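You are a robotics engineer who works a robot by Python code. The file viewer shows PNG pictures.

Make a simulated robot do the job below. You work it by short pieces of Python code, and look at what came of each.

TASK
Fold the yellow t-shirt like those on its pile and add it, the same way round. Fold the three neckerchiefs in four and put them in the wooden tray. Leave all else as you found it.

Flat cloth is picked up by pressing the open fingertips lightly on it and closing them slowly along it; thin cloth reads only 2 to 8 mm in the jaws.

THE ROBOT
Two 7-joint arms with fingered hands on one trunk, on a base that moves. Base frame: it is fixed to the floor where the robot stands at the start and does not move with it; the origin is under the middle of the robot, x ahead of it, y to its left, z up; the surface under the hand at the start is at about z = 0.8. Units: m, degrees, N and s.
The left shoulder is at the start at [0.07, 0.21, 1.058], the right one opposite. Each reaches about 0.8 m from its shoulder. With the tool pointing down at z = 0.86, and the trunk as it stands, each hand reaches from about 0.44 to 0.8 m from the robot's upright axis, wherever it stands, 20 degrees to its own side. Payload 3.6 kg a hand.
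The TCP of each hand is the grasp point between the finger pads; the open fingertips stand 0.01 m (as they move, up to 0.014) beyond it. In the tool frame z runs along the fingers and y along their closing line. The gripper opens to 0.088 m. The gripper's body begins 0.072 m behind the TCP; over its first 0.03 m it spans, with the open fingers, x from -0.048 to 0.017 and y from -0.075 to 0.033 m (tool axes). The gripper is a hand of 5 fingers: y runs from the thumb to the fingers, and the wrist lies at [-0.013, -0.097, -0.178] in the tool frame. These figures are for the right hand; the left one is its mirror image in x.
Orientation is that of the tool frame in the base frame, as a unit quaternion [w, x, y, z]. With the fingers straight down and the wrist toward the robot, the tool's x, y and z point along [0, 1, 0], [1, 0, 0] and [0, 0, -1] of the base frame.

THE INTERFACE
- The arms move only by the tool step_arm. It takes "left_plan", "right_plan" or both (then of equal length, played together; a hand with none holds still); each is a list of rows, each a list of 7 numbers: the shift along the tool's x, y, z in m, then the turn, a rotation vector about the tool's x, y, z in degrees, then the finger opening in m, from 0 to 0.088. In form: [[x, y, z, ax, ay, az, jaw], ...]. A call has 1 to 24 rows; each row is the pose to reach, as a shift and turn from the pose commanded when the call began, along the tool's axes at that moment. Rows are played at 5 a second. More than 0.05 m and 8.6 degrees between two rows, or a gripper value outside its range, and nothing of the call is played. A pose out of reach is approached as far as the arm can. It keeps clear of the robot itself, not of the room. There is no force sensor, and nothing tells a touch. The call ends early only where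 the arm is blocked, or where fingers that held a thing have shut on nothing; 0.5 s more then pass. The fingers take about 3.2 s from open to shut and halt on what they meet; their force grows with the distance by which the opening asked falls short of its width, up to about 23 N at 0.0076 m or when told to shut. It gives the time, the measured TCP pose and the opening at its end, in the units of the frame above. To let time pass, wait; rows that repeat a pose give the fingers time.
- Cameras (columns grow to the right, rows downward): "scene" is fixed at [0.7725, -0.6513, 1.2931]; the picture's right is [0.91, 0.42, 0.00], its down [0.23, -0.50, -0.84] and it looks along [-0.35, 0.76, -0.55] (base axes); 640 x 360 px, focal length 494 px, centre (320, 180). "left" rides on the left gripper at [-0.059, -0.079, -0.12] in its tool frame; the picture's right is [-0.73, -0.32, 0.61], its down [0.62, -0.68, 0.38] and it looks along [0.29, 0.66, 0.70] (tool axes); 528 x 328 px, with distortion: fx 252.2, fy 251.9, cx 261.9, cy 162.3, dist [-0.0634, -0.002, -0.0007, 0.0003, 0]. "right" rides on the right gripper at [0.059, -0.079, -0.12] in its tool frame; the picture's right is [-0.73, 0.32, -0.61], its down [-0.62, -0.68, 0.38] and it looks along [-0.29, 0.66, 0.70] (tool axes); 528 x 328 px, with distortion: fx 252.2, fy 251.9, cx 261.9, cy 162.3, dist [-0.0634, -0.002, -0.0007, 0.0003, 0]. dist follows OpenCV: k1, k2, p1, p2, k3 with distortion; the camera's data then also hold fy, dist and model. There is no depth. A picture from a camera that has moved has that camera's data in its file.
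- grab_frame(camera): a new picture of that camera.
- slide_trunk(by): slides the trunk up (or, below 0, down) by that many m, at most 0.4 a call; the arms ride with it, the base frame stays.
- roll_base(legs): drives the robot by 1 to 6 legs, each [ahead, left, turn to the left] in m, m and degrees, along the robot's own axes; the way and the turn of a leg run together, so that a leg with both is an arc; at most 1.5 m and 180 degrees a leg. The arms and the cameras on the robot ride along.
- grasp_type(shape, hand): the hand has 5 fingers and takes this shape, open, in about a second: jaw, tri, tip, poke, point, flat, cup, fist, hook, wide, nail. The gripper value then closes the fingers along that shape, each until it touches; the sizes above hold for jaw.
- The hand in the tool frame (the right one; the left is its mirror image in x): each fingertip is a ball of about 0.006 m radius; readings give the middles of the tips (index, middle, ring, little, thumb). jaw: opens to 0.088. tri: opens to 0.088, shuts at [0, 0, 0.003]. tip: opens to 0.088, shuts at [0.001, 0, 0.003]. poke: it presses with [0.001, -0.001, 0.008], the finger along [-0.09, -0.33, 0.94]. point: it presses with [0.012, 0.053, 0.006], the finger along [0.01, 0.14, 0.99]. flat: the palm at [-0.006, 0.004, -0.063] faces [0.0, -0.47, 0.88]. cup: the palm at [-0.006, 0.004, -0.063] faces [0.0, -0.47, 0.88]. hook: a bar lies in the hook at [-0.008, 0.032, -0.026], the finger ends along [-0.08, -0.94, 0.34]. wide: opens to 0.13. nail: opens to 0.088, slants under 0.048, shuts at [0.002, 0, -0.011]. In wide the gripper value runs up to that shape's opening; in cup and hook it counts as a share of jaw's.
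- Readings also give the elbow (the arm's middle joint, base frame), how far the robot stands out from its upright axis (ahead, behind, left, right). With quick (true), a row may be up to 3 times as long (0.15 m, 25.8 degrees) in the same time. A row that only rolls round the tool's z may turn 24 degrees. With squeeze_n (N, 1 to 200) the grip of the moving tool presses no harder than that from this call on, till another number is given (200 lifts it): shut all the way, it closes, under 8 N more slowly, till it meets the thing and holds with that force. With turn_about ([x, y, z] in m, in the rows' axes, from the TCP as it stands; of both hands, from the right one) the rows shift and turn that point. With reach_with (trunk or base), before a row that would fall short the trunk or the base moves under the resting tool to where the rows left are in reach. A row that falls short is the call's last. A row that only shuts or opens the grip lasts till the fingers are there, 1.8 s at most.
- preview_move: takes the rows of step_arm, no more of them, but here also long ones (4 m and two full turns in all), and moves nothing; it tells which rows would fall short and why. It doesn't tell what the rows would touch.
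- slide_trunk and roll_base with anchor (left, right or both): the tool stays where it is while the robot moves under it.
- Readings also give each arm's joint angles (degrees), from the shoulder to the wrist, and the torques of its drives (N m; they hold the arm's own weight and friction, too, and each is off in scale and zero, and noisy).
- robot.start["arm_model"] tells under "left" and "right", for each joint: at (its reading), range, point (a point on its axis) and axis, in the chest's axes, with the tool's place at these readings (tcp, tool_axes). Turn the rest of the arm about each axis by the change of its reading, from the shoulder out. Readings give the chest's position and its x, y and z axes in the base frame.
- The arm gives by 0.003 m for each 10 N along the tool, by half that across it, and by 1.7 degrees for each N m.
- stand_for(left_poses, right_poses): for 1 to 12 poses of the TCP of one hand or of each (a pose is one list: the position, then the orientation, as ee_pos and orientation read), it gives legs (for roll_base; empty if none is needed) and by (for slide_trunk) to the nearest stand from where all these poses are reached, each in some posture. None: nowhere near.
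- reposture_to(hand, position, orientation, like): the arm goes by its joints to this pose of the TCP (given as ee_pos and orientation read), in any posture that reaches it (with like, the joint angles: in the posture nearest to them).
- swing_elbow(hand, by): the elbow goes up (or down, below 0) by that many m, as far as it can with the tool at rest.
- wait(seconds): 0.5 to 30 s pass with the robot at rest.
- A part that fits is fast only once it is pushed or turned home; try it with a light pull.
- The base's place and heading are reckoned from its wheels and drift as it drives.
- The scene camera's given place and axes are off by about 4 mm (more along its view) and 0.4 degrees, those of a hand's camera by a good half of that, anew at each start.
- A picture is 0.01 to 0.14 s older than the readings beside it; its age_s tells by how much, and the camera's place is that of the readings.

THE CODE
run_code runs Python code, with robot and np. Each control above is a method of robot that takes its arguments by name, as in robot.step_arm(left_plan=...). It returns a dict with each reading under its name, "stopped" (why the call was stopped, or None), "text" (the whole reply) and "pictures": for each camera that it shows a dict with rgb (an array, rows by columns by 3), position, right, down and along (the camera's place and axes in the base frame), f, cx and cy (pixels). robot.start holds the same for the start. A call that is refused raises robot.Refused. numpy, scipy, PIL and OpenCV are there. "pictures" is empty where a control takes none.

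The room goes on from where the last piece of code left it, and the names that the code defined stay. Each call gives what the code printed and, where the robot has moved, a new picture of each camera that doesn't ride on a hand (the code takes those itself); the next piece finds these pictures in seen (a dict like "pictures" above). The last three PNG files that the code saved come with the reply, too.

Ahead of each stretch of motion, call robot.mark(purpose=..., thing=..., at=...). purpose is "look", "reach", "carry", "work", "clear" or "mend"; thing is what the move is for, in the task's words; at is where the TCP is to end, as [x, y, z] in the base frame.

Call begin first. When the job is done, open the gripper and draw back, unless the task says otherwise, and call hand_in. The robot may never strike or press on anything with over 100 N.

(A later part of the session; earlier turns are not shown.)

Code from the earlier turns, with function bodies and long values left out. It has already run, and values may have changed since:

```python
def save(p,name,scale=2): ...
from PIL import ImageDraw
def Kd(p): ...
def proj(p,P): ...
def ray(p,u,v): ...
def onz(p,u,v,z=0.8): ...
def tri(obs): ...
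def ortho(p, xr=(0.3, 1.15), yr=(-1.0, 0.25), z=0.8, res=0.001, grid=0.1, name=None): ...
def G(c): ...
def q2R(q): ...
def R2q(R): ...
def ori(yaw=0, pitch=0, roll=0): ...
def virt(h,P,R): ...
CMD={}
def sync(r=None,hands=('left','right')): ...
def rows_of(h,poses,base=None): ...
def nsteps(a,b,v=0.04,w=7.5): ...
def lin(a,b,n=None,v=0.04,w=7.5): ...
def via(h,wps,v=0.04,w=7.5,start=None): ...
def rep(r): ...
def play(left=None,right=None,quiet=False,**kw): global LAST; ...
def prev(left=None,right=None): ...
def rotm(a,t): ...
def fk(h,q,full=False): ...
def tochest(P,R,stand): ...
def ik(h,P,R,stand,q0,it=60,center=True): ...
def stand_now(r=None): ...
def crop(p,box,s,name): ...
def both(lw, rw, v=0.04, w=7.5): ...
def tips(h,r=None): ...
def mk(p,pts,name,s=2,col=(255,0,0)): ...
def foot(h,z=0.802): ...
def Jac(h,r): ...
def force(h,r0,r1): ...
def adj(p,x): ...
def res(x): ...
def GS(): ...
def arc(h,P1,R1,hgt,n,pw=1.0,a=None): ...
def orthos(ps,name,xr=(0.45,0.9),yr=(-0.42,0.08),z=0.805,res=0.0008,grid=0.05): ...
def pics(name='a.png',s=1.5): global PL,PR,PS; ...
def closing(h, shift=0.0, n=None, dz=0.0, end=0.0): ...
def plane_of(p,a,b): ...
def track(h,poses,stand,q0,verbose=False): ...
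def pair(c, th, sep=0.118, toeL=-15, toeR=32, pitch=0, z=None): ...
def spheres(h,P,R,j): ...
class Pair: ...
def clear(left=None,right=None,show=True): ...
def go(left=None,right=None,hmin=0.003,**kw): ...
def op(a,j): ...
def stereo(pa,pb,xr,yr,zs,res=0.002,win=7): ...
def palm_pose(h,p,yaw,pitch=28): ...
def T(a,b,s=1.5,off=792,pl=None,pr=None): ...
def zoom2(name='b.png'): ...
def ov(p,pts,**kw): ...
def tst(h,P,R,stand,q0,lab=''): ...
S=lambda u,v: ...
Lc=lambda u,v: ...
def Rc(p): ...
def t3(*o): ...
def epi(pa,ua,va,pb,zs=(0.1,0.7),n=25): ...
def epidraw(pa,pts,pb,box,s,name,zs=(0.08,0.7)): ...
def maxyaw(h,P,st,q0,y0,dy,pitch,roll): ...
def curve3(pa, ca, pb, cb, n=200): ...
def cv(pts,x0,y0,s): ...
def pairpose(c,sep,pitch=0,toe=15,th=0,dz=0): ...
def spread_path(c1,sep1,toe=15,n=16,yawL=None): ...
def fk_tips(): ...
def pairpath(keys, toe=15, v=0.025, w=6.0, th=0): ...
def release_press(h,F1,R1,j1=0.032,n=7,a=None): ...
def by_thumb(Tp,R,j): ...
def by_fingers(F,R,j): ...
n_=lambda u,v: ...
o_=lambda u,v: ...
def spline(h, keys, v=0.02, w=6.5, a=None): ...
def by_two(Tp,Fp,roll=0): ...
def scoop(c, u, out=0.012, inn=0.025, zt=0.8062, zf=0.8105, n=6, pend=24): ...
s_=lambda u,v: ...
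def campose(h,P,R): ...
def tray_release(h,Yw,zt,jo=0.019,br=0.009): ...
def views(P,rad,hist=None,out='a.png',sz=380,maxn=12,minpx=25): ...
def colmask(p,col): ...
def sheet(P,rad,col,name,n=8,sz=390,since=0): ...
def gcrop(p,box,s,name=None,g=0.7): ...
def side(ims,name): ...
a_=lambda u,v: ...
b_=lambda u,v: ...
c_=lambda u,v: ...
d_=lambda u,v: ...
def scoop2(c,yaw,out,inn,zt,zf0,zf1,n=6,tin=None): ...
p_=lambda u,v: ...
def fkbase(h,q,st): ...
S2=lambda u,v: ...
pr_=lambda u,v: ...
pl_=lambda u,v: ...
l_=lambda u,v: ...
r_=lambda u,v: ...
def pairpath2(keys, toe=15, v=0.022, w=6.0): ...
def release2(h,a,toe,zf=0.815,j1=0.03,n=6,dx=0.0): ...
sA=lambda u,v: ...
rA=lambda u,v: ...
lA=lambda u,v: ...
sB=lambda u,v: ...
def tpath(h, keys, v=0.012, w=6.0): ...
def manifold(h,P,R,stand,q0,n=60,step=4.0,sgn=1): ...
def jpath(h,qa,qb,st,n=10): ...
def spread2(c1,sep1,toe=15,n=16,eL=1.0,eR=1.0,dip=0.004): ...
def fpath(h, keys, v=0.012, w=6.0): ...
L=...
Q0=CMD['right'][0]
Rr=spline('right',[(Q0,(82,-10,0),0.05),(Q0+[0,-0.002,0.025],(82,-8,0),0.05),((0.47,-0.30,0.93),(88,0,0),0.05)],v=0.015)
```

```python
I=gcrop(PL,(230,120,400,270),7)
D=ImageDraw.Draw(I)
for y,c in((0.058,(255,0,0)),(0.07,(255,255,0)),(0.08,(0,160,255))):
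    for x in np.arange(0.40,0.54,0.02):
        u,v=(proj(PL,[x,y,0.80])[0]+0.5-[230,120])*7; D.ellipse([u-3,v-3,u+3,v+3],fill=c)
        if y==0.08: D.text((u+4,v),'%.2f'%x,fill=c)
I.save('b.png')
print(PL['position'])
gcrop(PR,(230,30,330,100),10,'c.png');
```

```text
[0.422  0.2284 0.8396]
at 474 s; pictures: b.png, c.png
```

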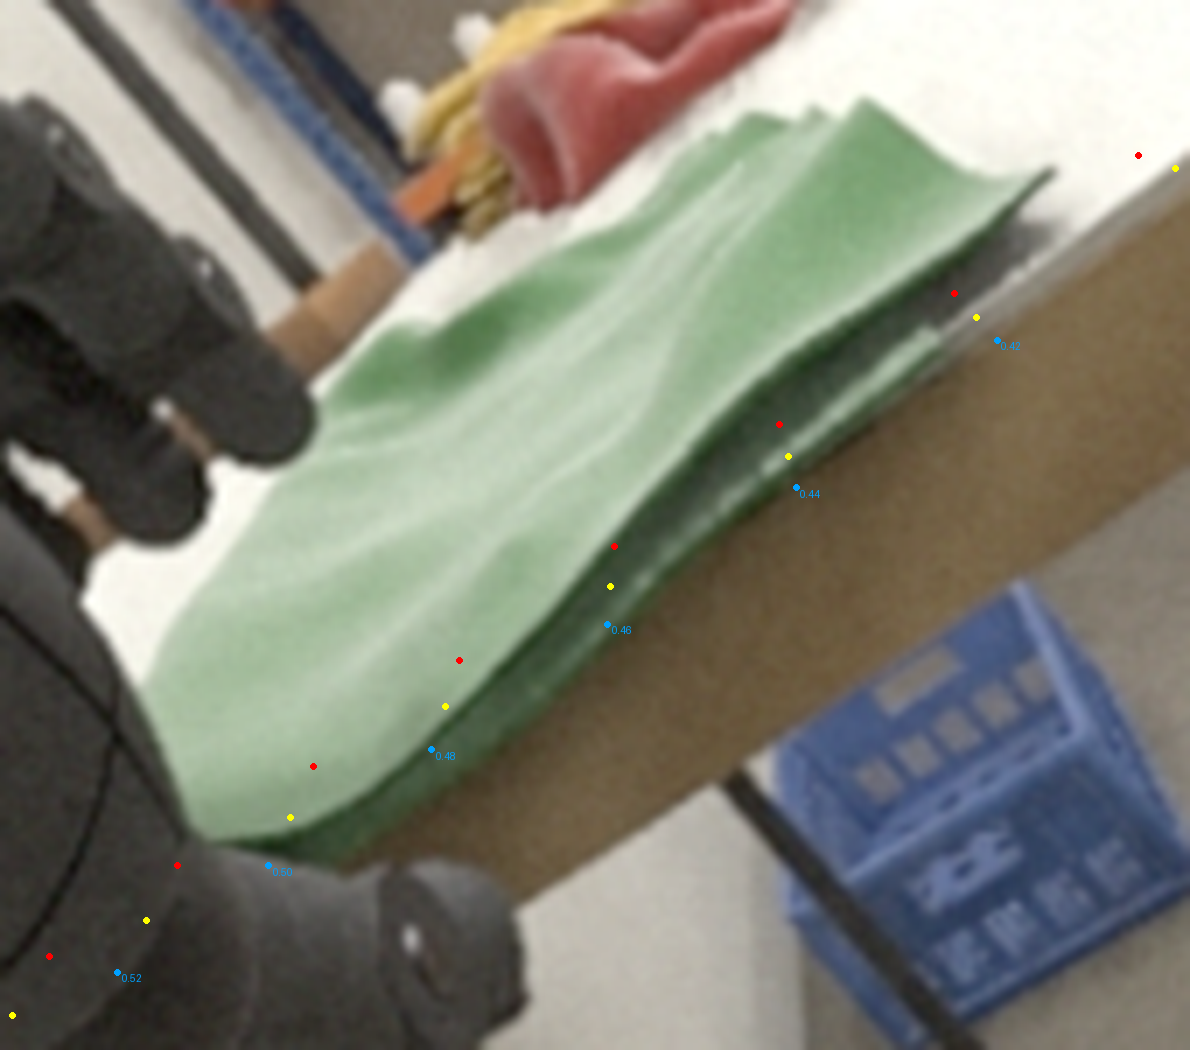

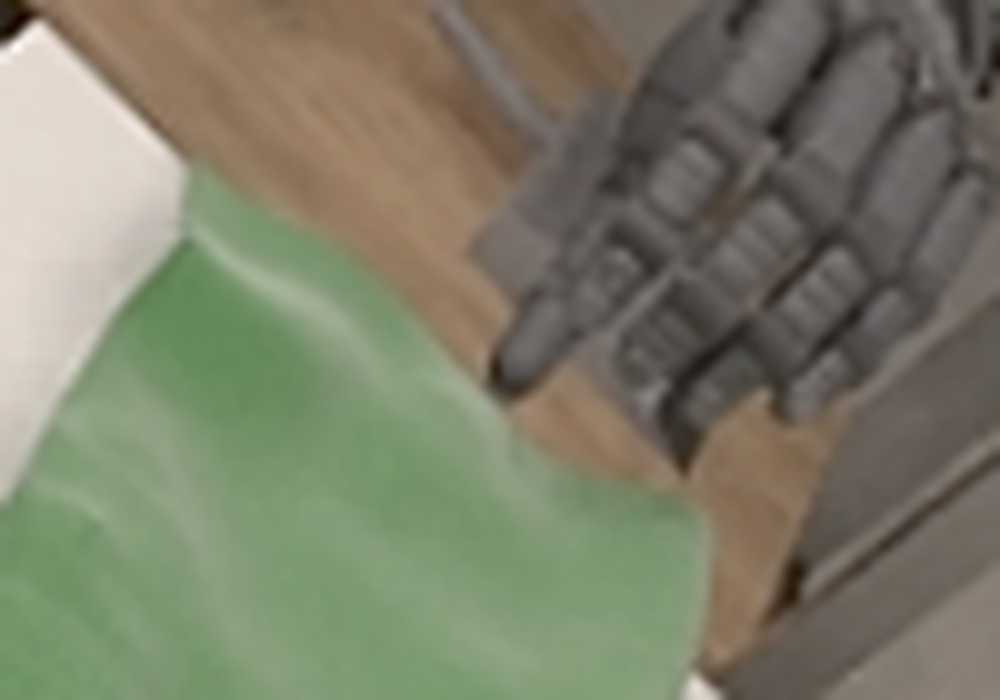

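```python
xg=0.482; o=(-90,48,0)
L=tpath('left',[((xg,0.088,0.786),o,0.042),((xg,0.073,0.786),o,0.039),((xg,0.0668,0.789),o,0.034),((xg,0.0662,0.797),o,0.028),((xg,0.0655,0.804),o,0.023)],v=0.006)
r=go(L,None)
pics('a.png'); print(tips('left').round(4))
side([gcrop(PL,(210,130,380,290),5),gcrop(PR,(230,30,330,110),8)],'b.png')
```

```text
clear: hands 0.279 (row 6) poles 0.185 (row 7) wall 0.420
left [0.4823 0.0559 0.8194] err [0.3 0.2 0. ] ang 0.2 jaw 0.0238 elbow [0.279, 0.323, 1.057] q [70.4, 35.6, -117.0, 58.9, 19.6, 67.6, 47.1]
right [ 0.4701 -0.3003  0.9299] err [ 0.1 -0.3 -0.1] ang 0.3 jaw 0.0504 elbow [0.208, -0.505, 1.155] q [90.6, 59.6, -99.4, 88.0, 125.5, -65.1, -70.7]
t 476.4 stopped None base [-0.04, -0.0422, -0.4] chest [-0.0349, -0.043, 1.1576]
[[0.4772 0.0423 0.8295]
 [0.4911 0.0415 0.8314]
 [0.506  0.0425 0.832 ]
 [0.5176 0.0512 0.8404]
 [0.482  0.0652 0.8049]]
at 476 s; pictures: scene, a.png, b.png
```

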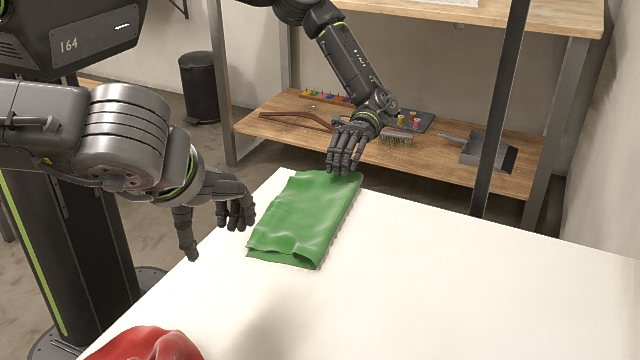

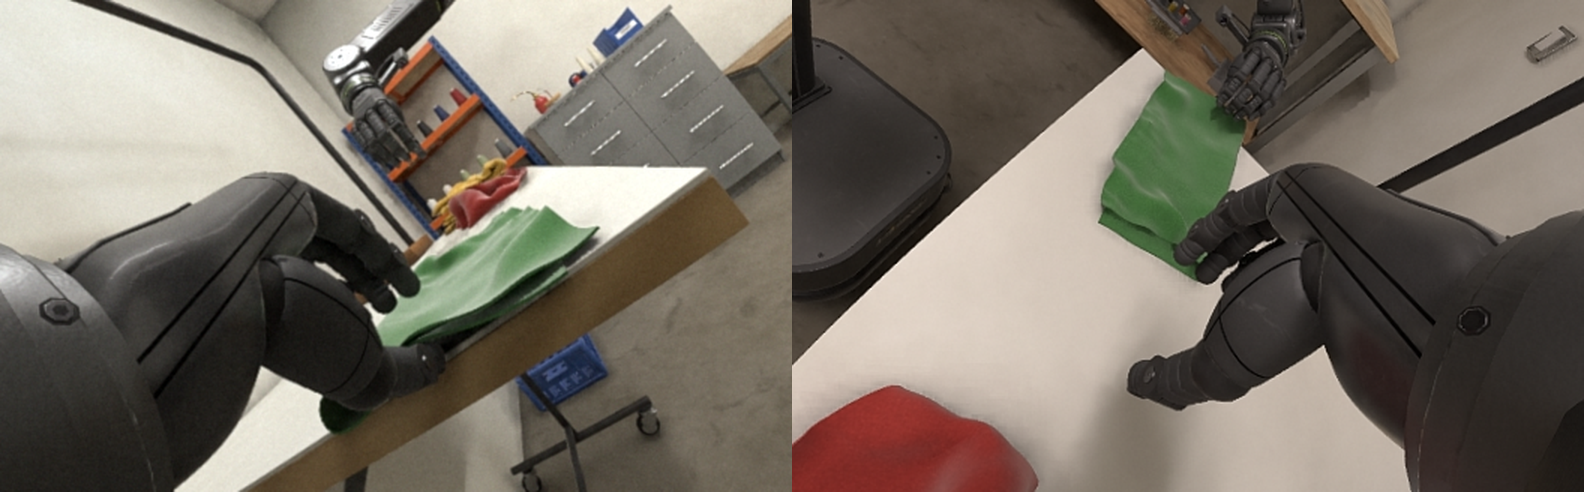

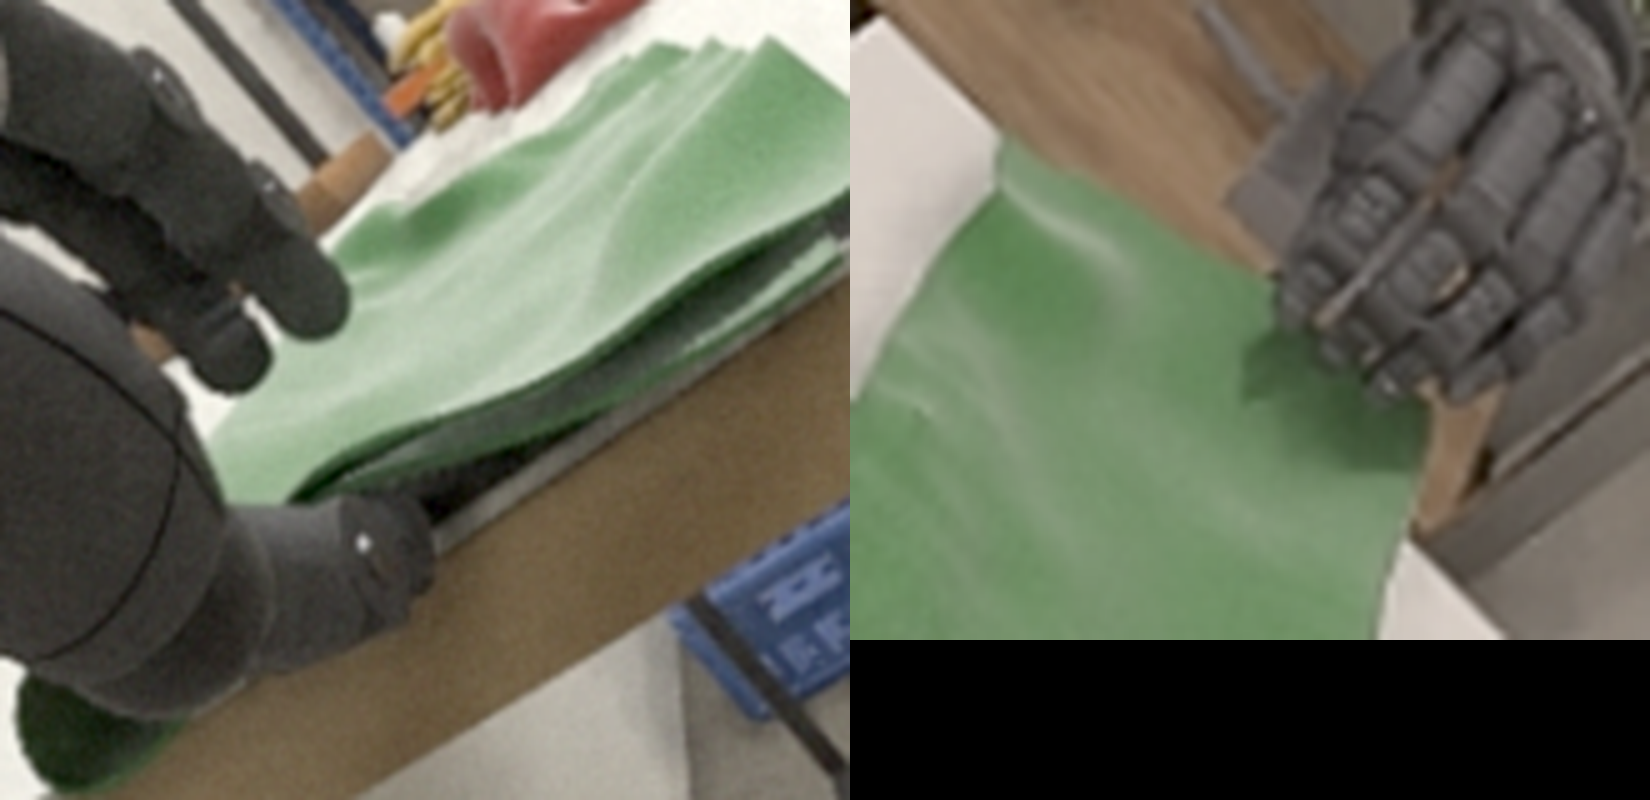

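```python
L=tpath('left',[((xg,0.061,0.8078),o,0.018),((xg,0.055,0.8085),o,0.011),((xg,0.051,0.8088),o,0.005),((xg,0.050,0.8088),o,0.0)],v=0.004); L+=[L[-1]]*2
r=go(L,None)
pics('a.png'); print(tips('left').round(4))
side([gcrop(PL,(190,130,380,310),4.5),gcrop(PR,(230,30,330,110),7)],'b.png')
```

```text
clear: hands 0.281 (row 2) poles 0.185 (row 6) wall 0.420
left [0.4821 0.048  0.8155] err [ 0.1  0.1 -0.1] ang 0.2 jaw 0.0 elbow [0.281, 0.318, 1.053] q [69.8, 34.6, -116.6, 58.6, 19.6, 66.9, 46.9]
right [ 0.4702 -0.3003  0.9298] err [ 0.2 -0.3 -0.2] ang 0.3 jaw 0.0504 elbow [0.208, -0.505, 1.155] q [90.6, 59.6, -99.4, 87.9, 125.5, -65.1, -70.7]
t 478.6 stopped None base [-0.04, -0.0422, -0.4] chest [-0.0349, -0.0431, 1.1576]
[[0.4771 0.042  0.8152]
 [0.4897 0.042  0.8133]
 [0.5048 0.0488 0.815 ]
 [0.5179 0.0558 0.8226]
 [0.4834 0.0511 0.8085]]
at 479 s; pictures: scene, a.png, b.png
```

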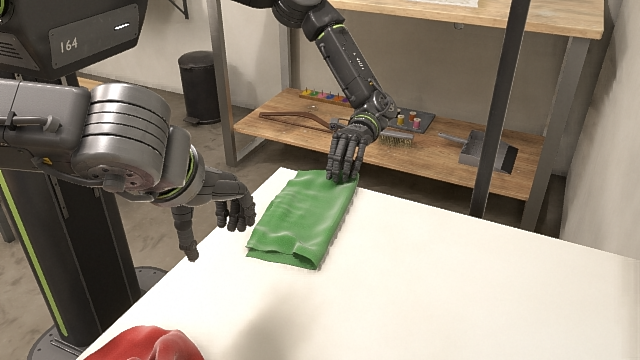

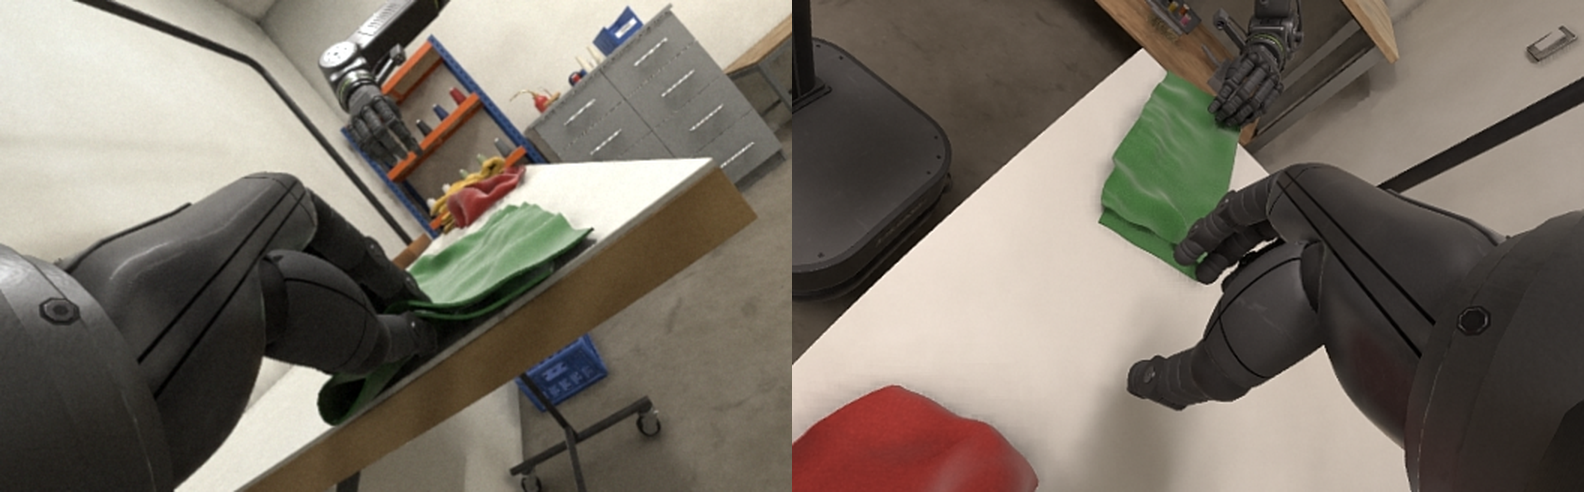

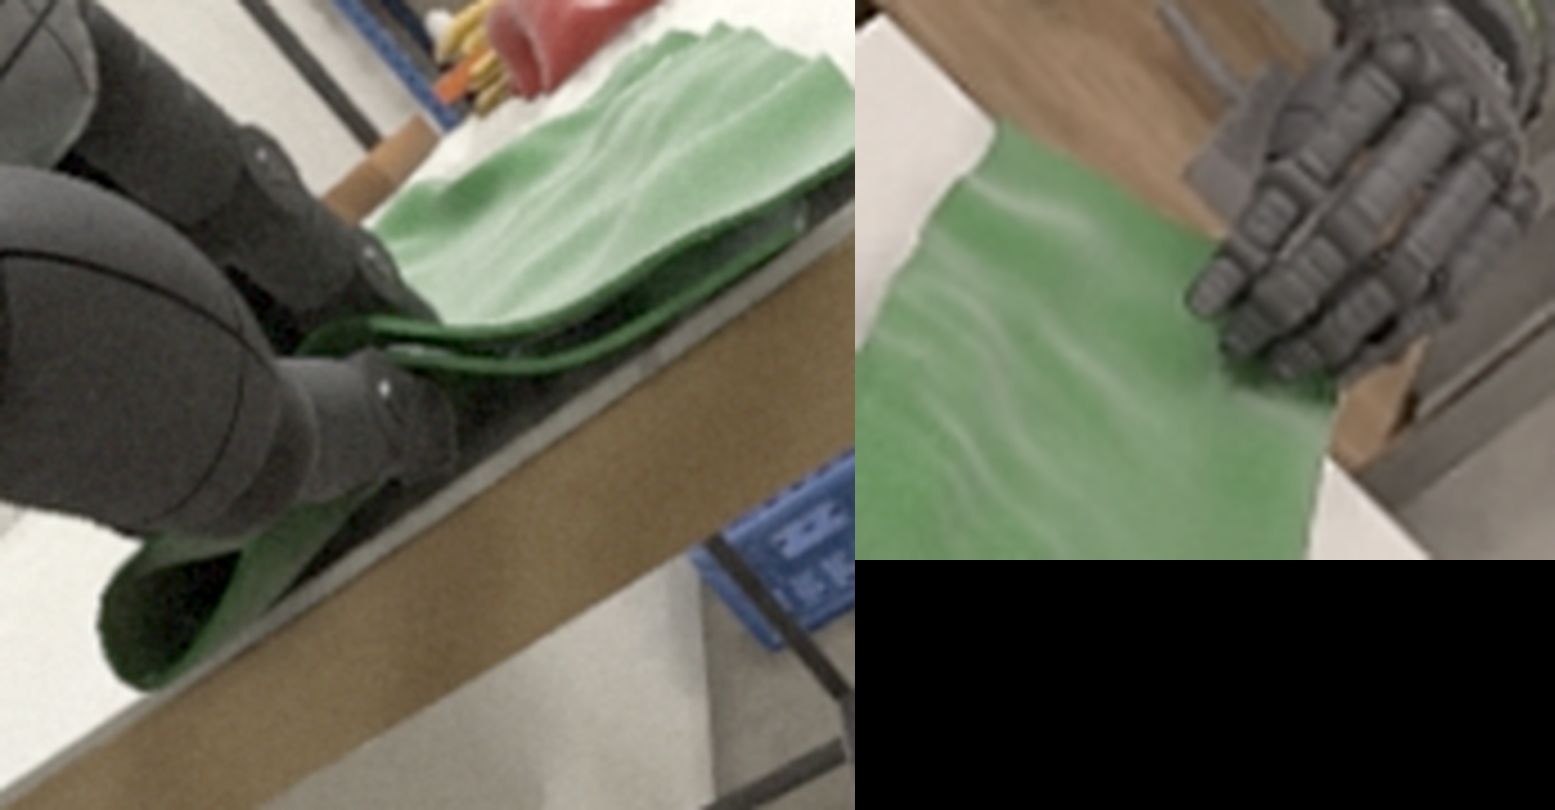

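```python
P0=CMD['left'][0]
L=spline('left',[(P0,o,0),((0.483,0.031,0.853),(-90,36,0),0),((0.485,-0.005,0.888),(-89,18,0),0),((0.488,-0.055,0.90),(-88,0,0),0),((0.491,-0.108,0.884),(-87,-12,0),0)],v=0.014,w=5)
robot.mark(purpose='work',thing='green neckerchief',at=[0.495,-0.168,0.824])
r=go(L,None)
pics('a.png')
gcrop(PS,(220,120,400,280),6,'c.png');
```

```text
clear: hands 0.071 (row 16) poles 0.162 (row 10) wall 0.415
left [ 0.491  -0.1075  0.8835] err [ 0.   0.5 -0.5] ang 0.2 jaw 0.0 elbow [0.33, 0.136, 1.235] q [108.6, -1.8, -138.3, 72.5, -26.3, 35.2, 128.6]
right [ 0.4701 -0.3008  0.9298] err [ 0.1 -0.8 -0.2] ang 0.3 jaw 0.0504 elbow [0.208, -0.505, 1.155] q [90.6, 59.6, -99.4, 88.1, 125.4, -65.1, -70.6]
t 483.5 stopped None base [-0.04, -0.0422, -0.4] chest [-0.0347, -0.0442, 1.1576]
at 484 s; pictures: scene, a.png, c.png
```

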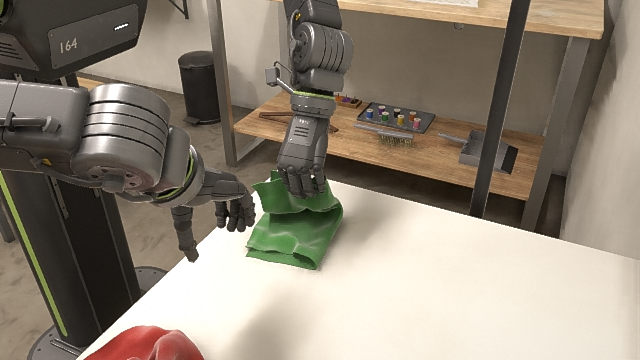

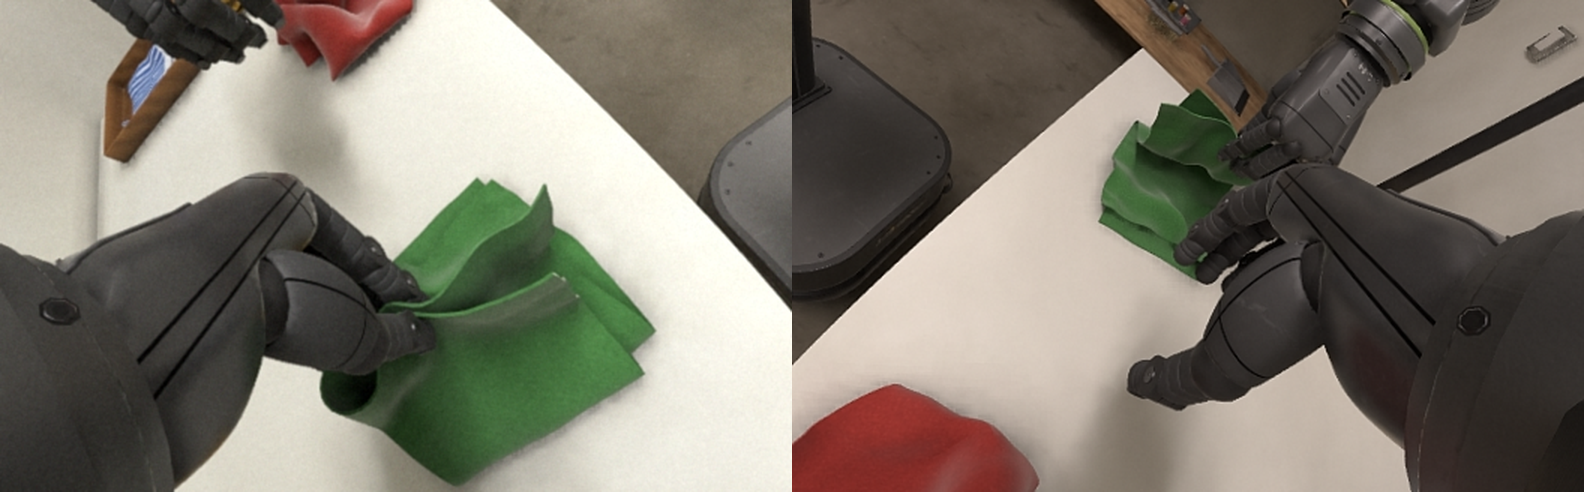

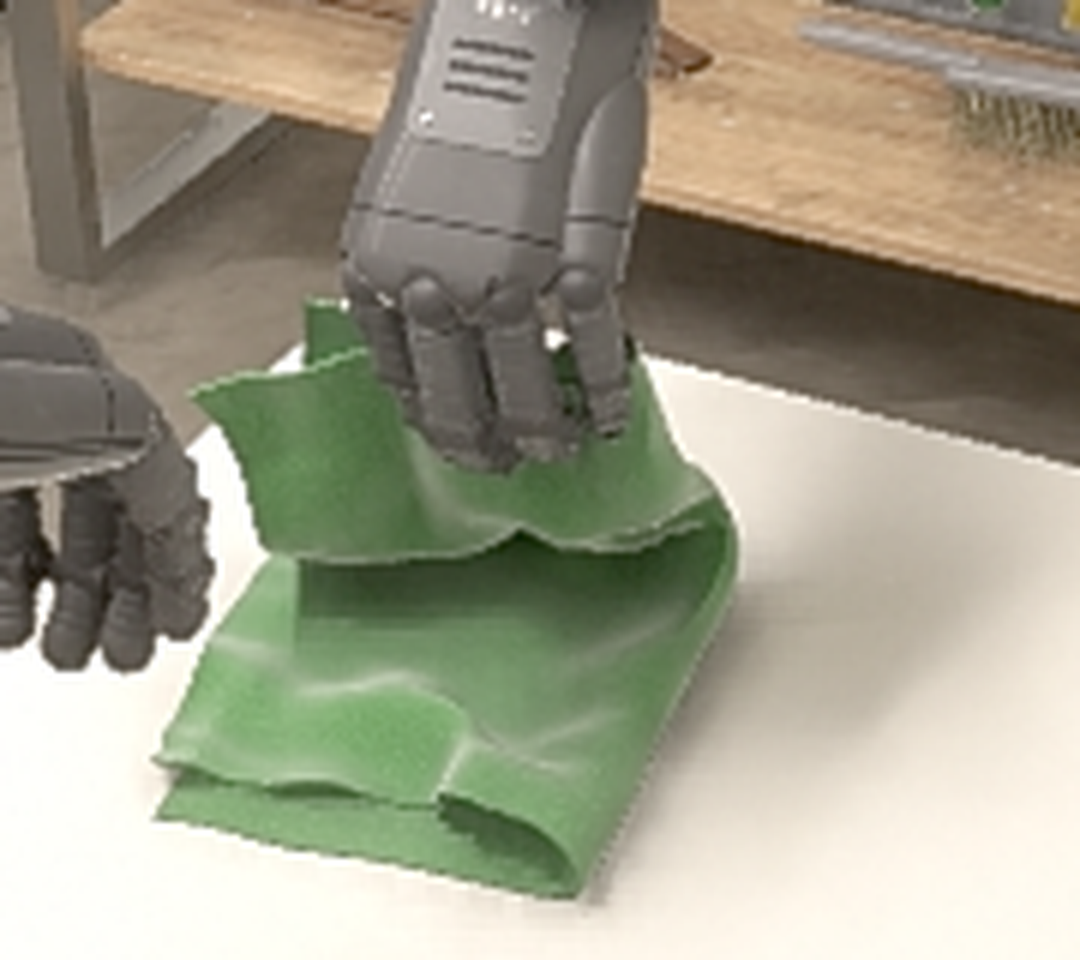

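```python
P0=CMD['left'][0]; Q0=CMD['right'][0]
L=spline('left',[(P0,(-87,-12,0),0),((0.494,-0.143,0.853),(-86,-19,0),0),((0.496,-0.162,0.826),(-86,-20,0),0)],v=0.012,w=5)
Rr=spline('right',[(Q0,(88,0,0),0.05),((0.47,-0.34,0.935),(88,0,0),0.05)],v=0.012)
r=go(L,Rr)
pics('a.png')
gcrop(PS,(220,140,400,300),6,'c.png')
orthos([PL,PR],'b.png',xr=(0.38,0.60),yr=(-0.24,0.02),z=0.81,res=0.00035,grid=0.02)
```

```text
clear: hands 0.067 (row 8) poles 0.197 (row 0) wall 0.409
left [ 0.4962 -0.1619  0.8257] err [ 0.2  0.1 -0.3] ang 0.3 jaw 0.0 elbow [0.325, 0.0671, 1.149] q [92.0, -14.4, -131.0, 47.0, -45.2, 48.9, 139.8]
right [ 0.4704 -0.3397  0.9349] err [ 0.4  0.3 -0.1] ang 0.3 jaw 0.0504 elbow [0.197, -0.512, 1.155] q [90.5, 62.1, -98.3, 84.0, 126.8, -69.7, -75.6]
t 486.9 stopped None base [-0.04, -0.0422, -0.4] chest [-0.0347, -0.0447, 1.1574]
at 487 s; pictures: scene, a.png, c.png, b.png
```

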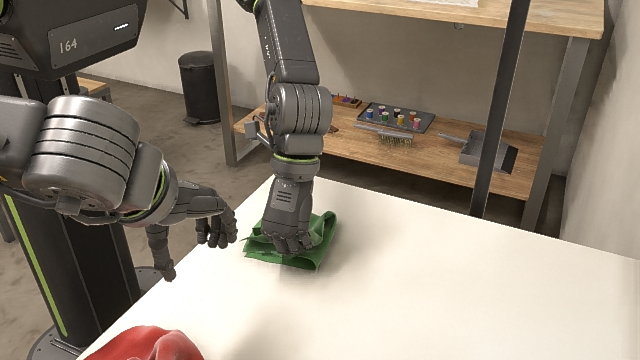

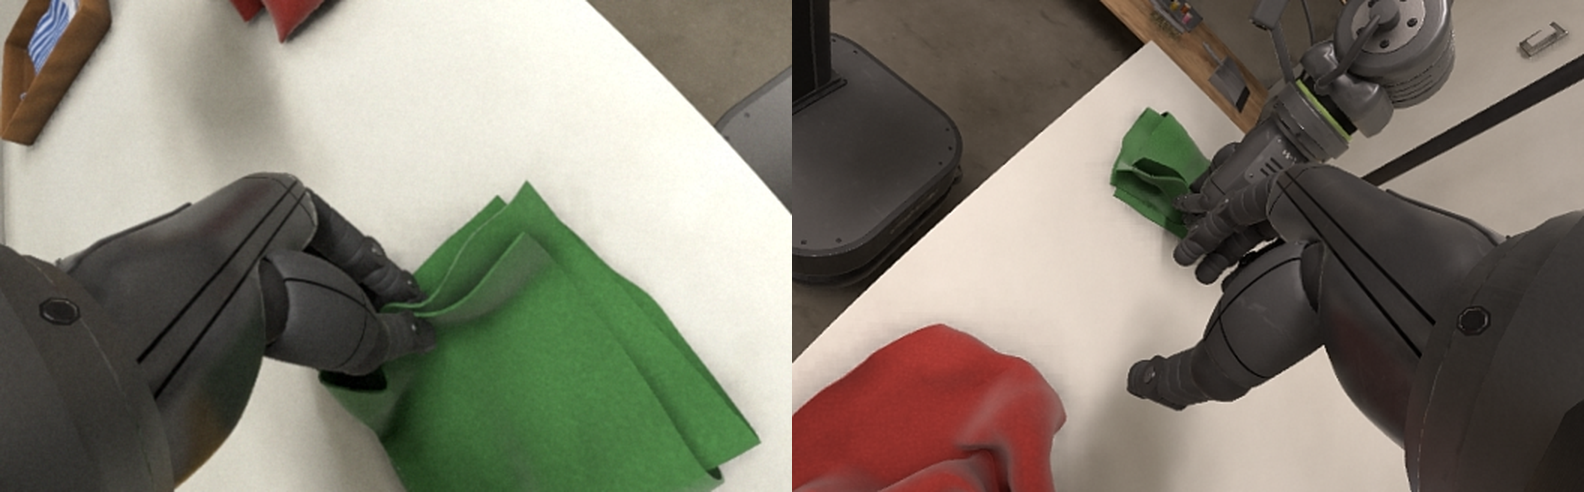

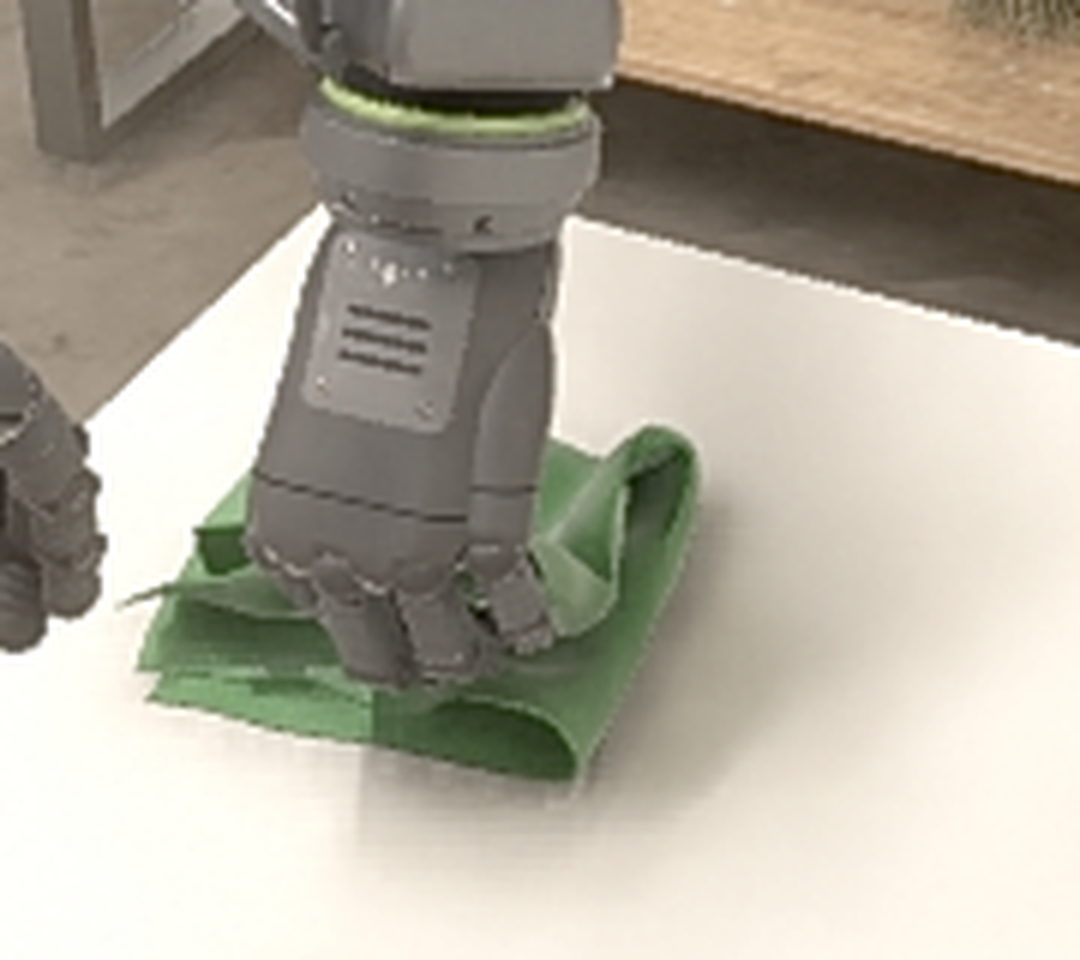

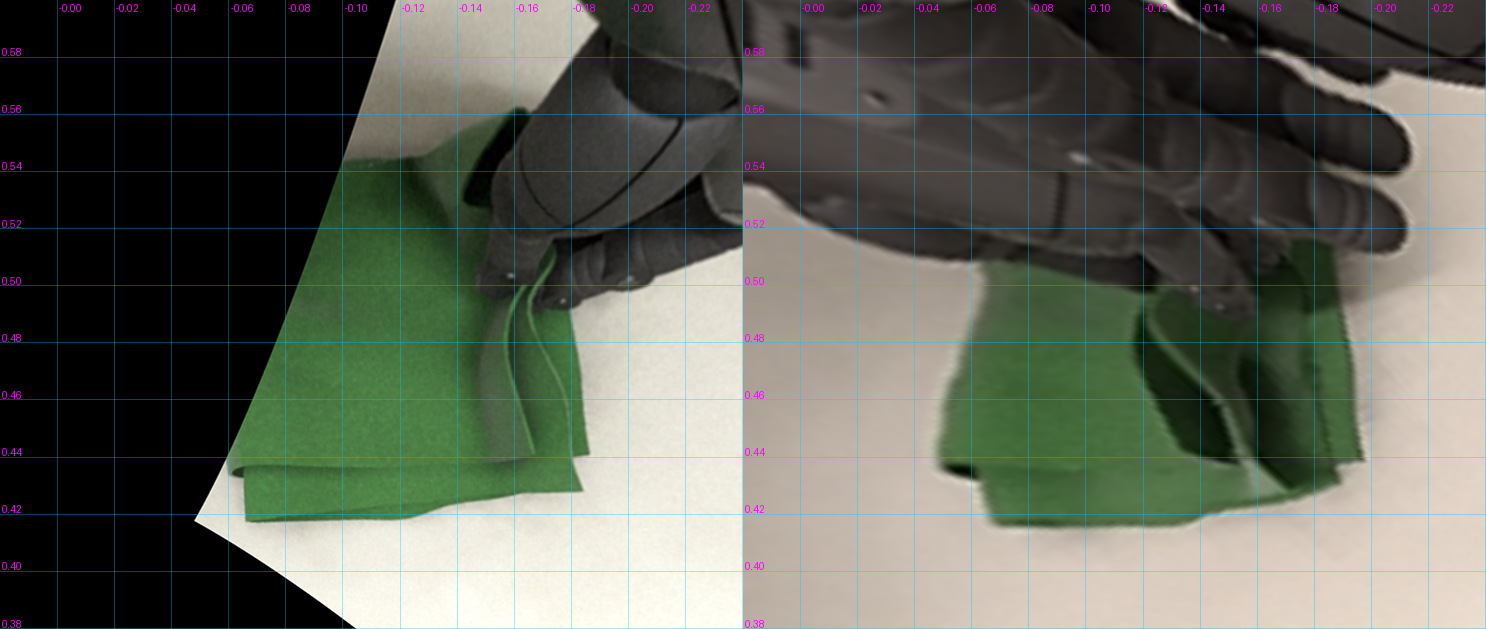

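```python
L=tray_release('left',-86,zt=0.8215,jo=0.028,br=0.014)[1:]
robot.mark(purpose='clear',thing='green neckerchief',at=list(L[-1][0]))
r=go(L,None)
pics('a.png')
gcrop(PS,(220,160,400,300),6,'c.png')
orthos([PL,PR],'b.png',xr=(0.38,0.60),yr=(-0.24,0.02),z=0.81,res=0.00035,grid=0.02)
```

```text
clear: hands 0.066 (row 0) poles 0.177 (row 7) wall 0.409
left [ 0.4969 -0.1711  0.8753] err [ 0.2  0.8 -0.4] ang 0.2 jaw 0.0266 elbow [0.339, 0.189, 1.125] q [85.8, 9.7, -108.0, 70.1, -49.0, 30.7, 128.5]
right [ 0.4699 -0.3397  0.9348] err [-0.1  0.3 -0.2] ang 0.3 jaw 0.0504 elbow [0.196, -0.513, 1.154] q [90.5, 62.2, -98.3, 84.1, 126.8, -69.8, -75.6]
t 489.7 stopped None base [-0.04, -0.0422, -0.4] chest [-0.0348, -0.0443, 1.1566]
at 490 s; pictures: scene, a.png, c.png, b.png
```

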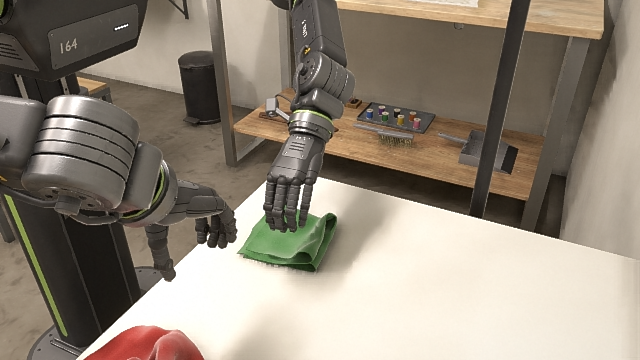

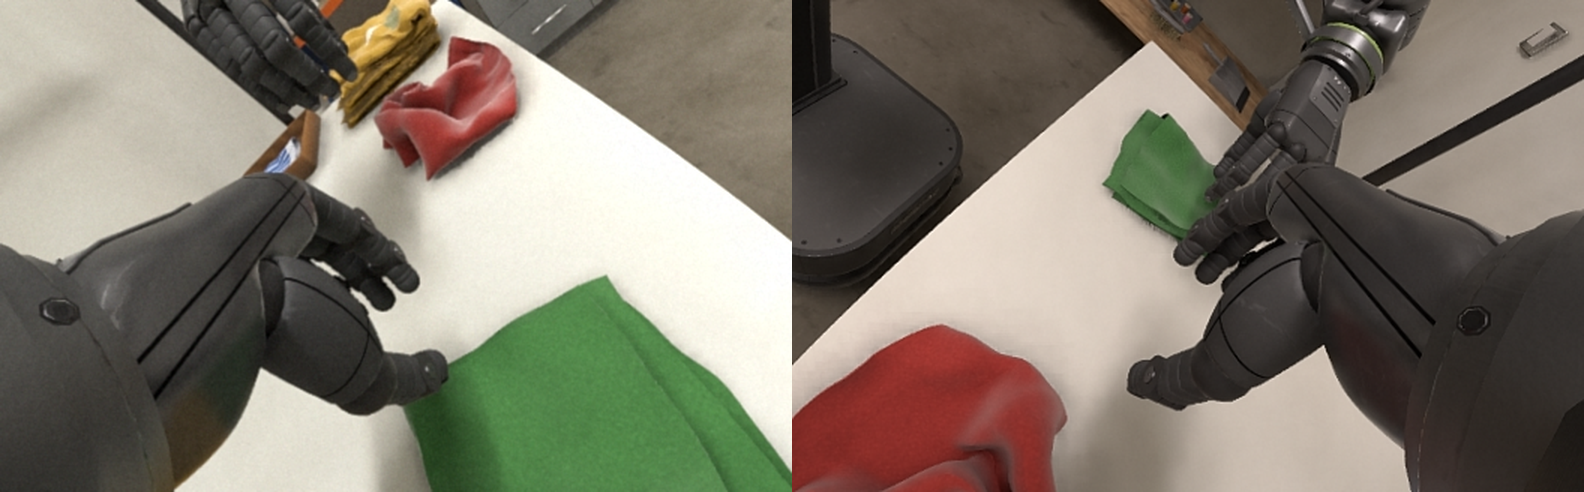

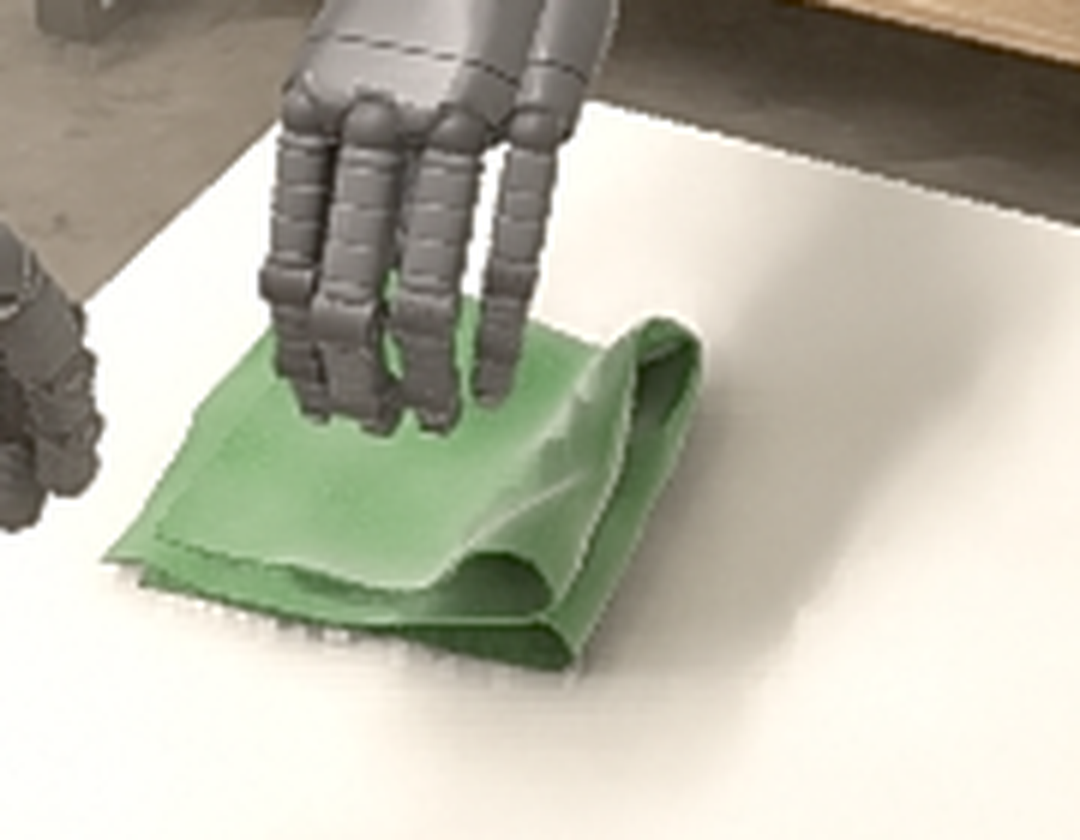

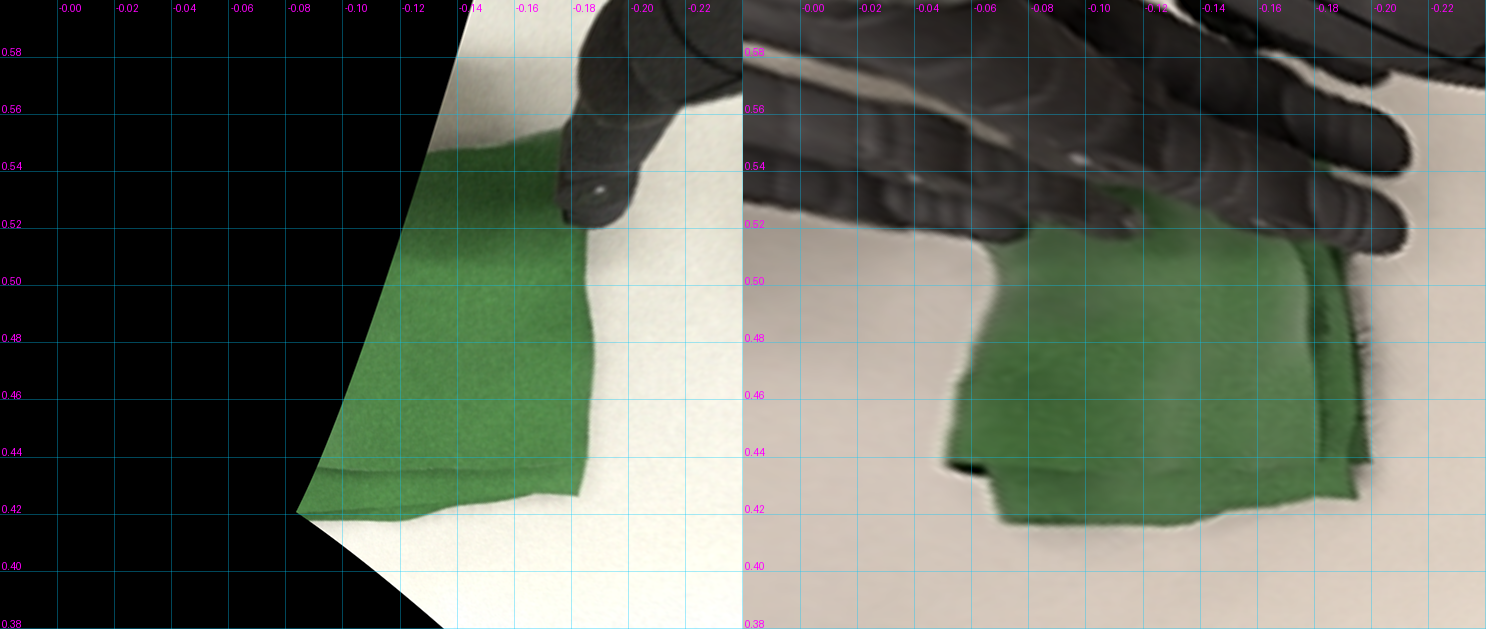

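```python
S=scoop((0.485,-0.066),(0,-1))
print([(s[0].round(3).tolist(),round(s[2],3),round(float(np.degrees(np.arcsin(s[1].apply([0,1,0])[2])))) ) for s in S])
P0=CMD['left'][0]
L=spline('left',[(P0,(-86,12,0),0.028),((0.488,-0.10,0.872),(-89,9,0),0.028),((0.485,-0.070,0.85),(-90,7,0),0.028)],v=0.016)
robot.mark(purpose='reach',thing='green neckerchief',at=list(S[0][0]))
r=go(L,None)
pics('a.png')
orthos([PL,PR],'b.png',xr=(0.38,0.60),yr=(-0.22,0.04),z=0.806,res=0.00035,grid=0.02)
```

```text
[([0.485, -0.072, 0.812], np.float64(0.025), 7), ([0.485, -0.074, 0.812], np.float64(0.021), 8), ([0.485, -0.075, 0.812], np.float64(0.016), 9), ([0.485, -0.077, 0.812], np.float64(0.012), 11), ([0.485, -0.078, 0.812], np.float64(0.008), 14), ([0.485, -0.08, 0.812], np.float64(0.004), 18), ([0.485, -0.081, 0.812], 0.0, 24)]
clear: hands 0.081 (row 0) poles 0.160 (row 8) wall 0.417
left [ 0.4851 -0.0695  0.8496] err [ 0.1  0.5 -0.4] ang 0.3 jaw 0.0266 elbow [0.324, 0.262, 1.121] q [84.9, 23.5, -108.6, 79.4, -51.7, 36.5, 121.9]
right [ 0.4699 -0.3398  0.9349] err [-0.1  0.2 -0.1] ang 0.3 jaw 0.0504 elbow [0.196, -0.513, 1.154] q [90.5, 62.3, -98.3, 84.1, 126.9, -69.8, -75.7]
t 492.2 stopped None base [-0.04, -0.0422, -0.4] chest [-0.0347, -0.0438, 1.1567]
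at 492 s; pictures: scene, a.png, b.png
```

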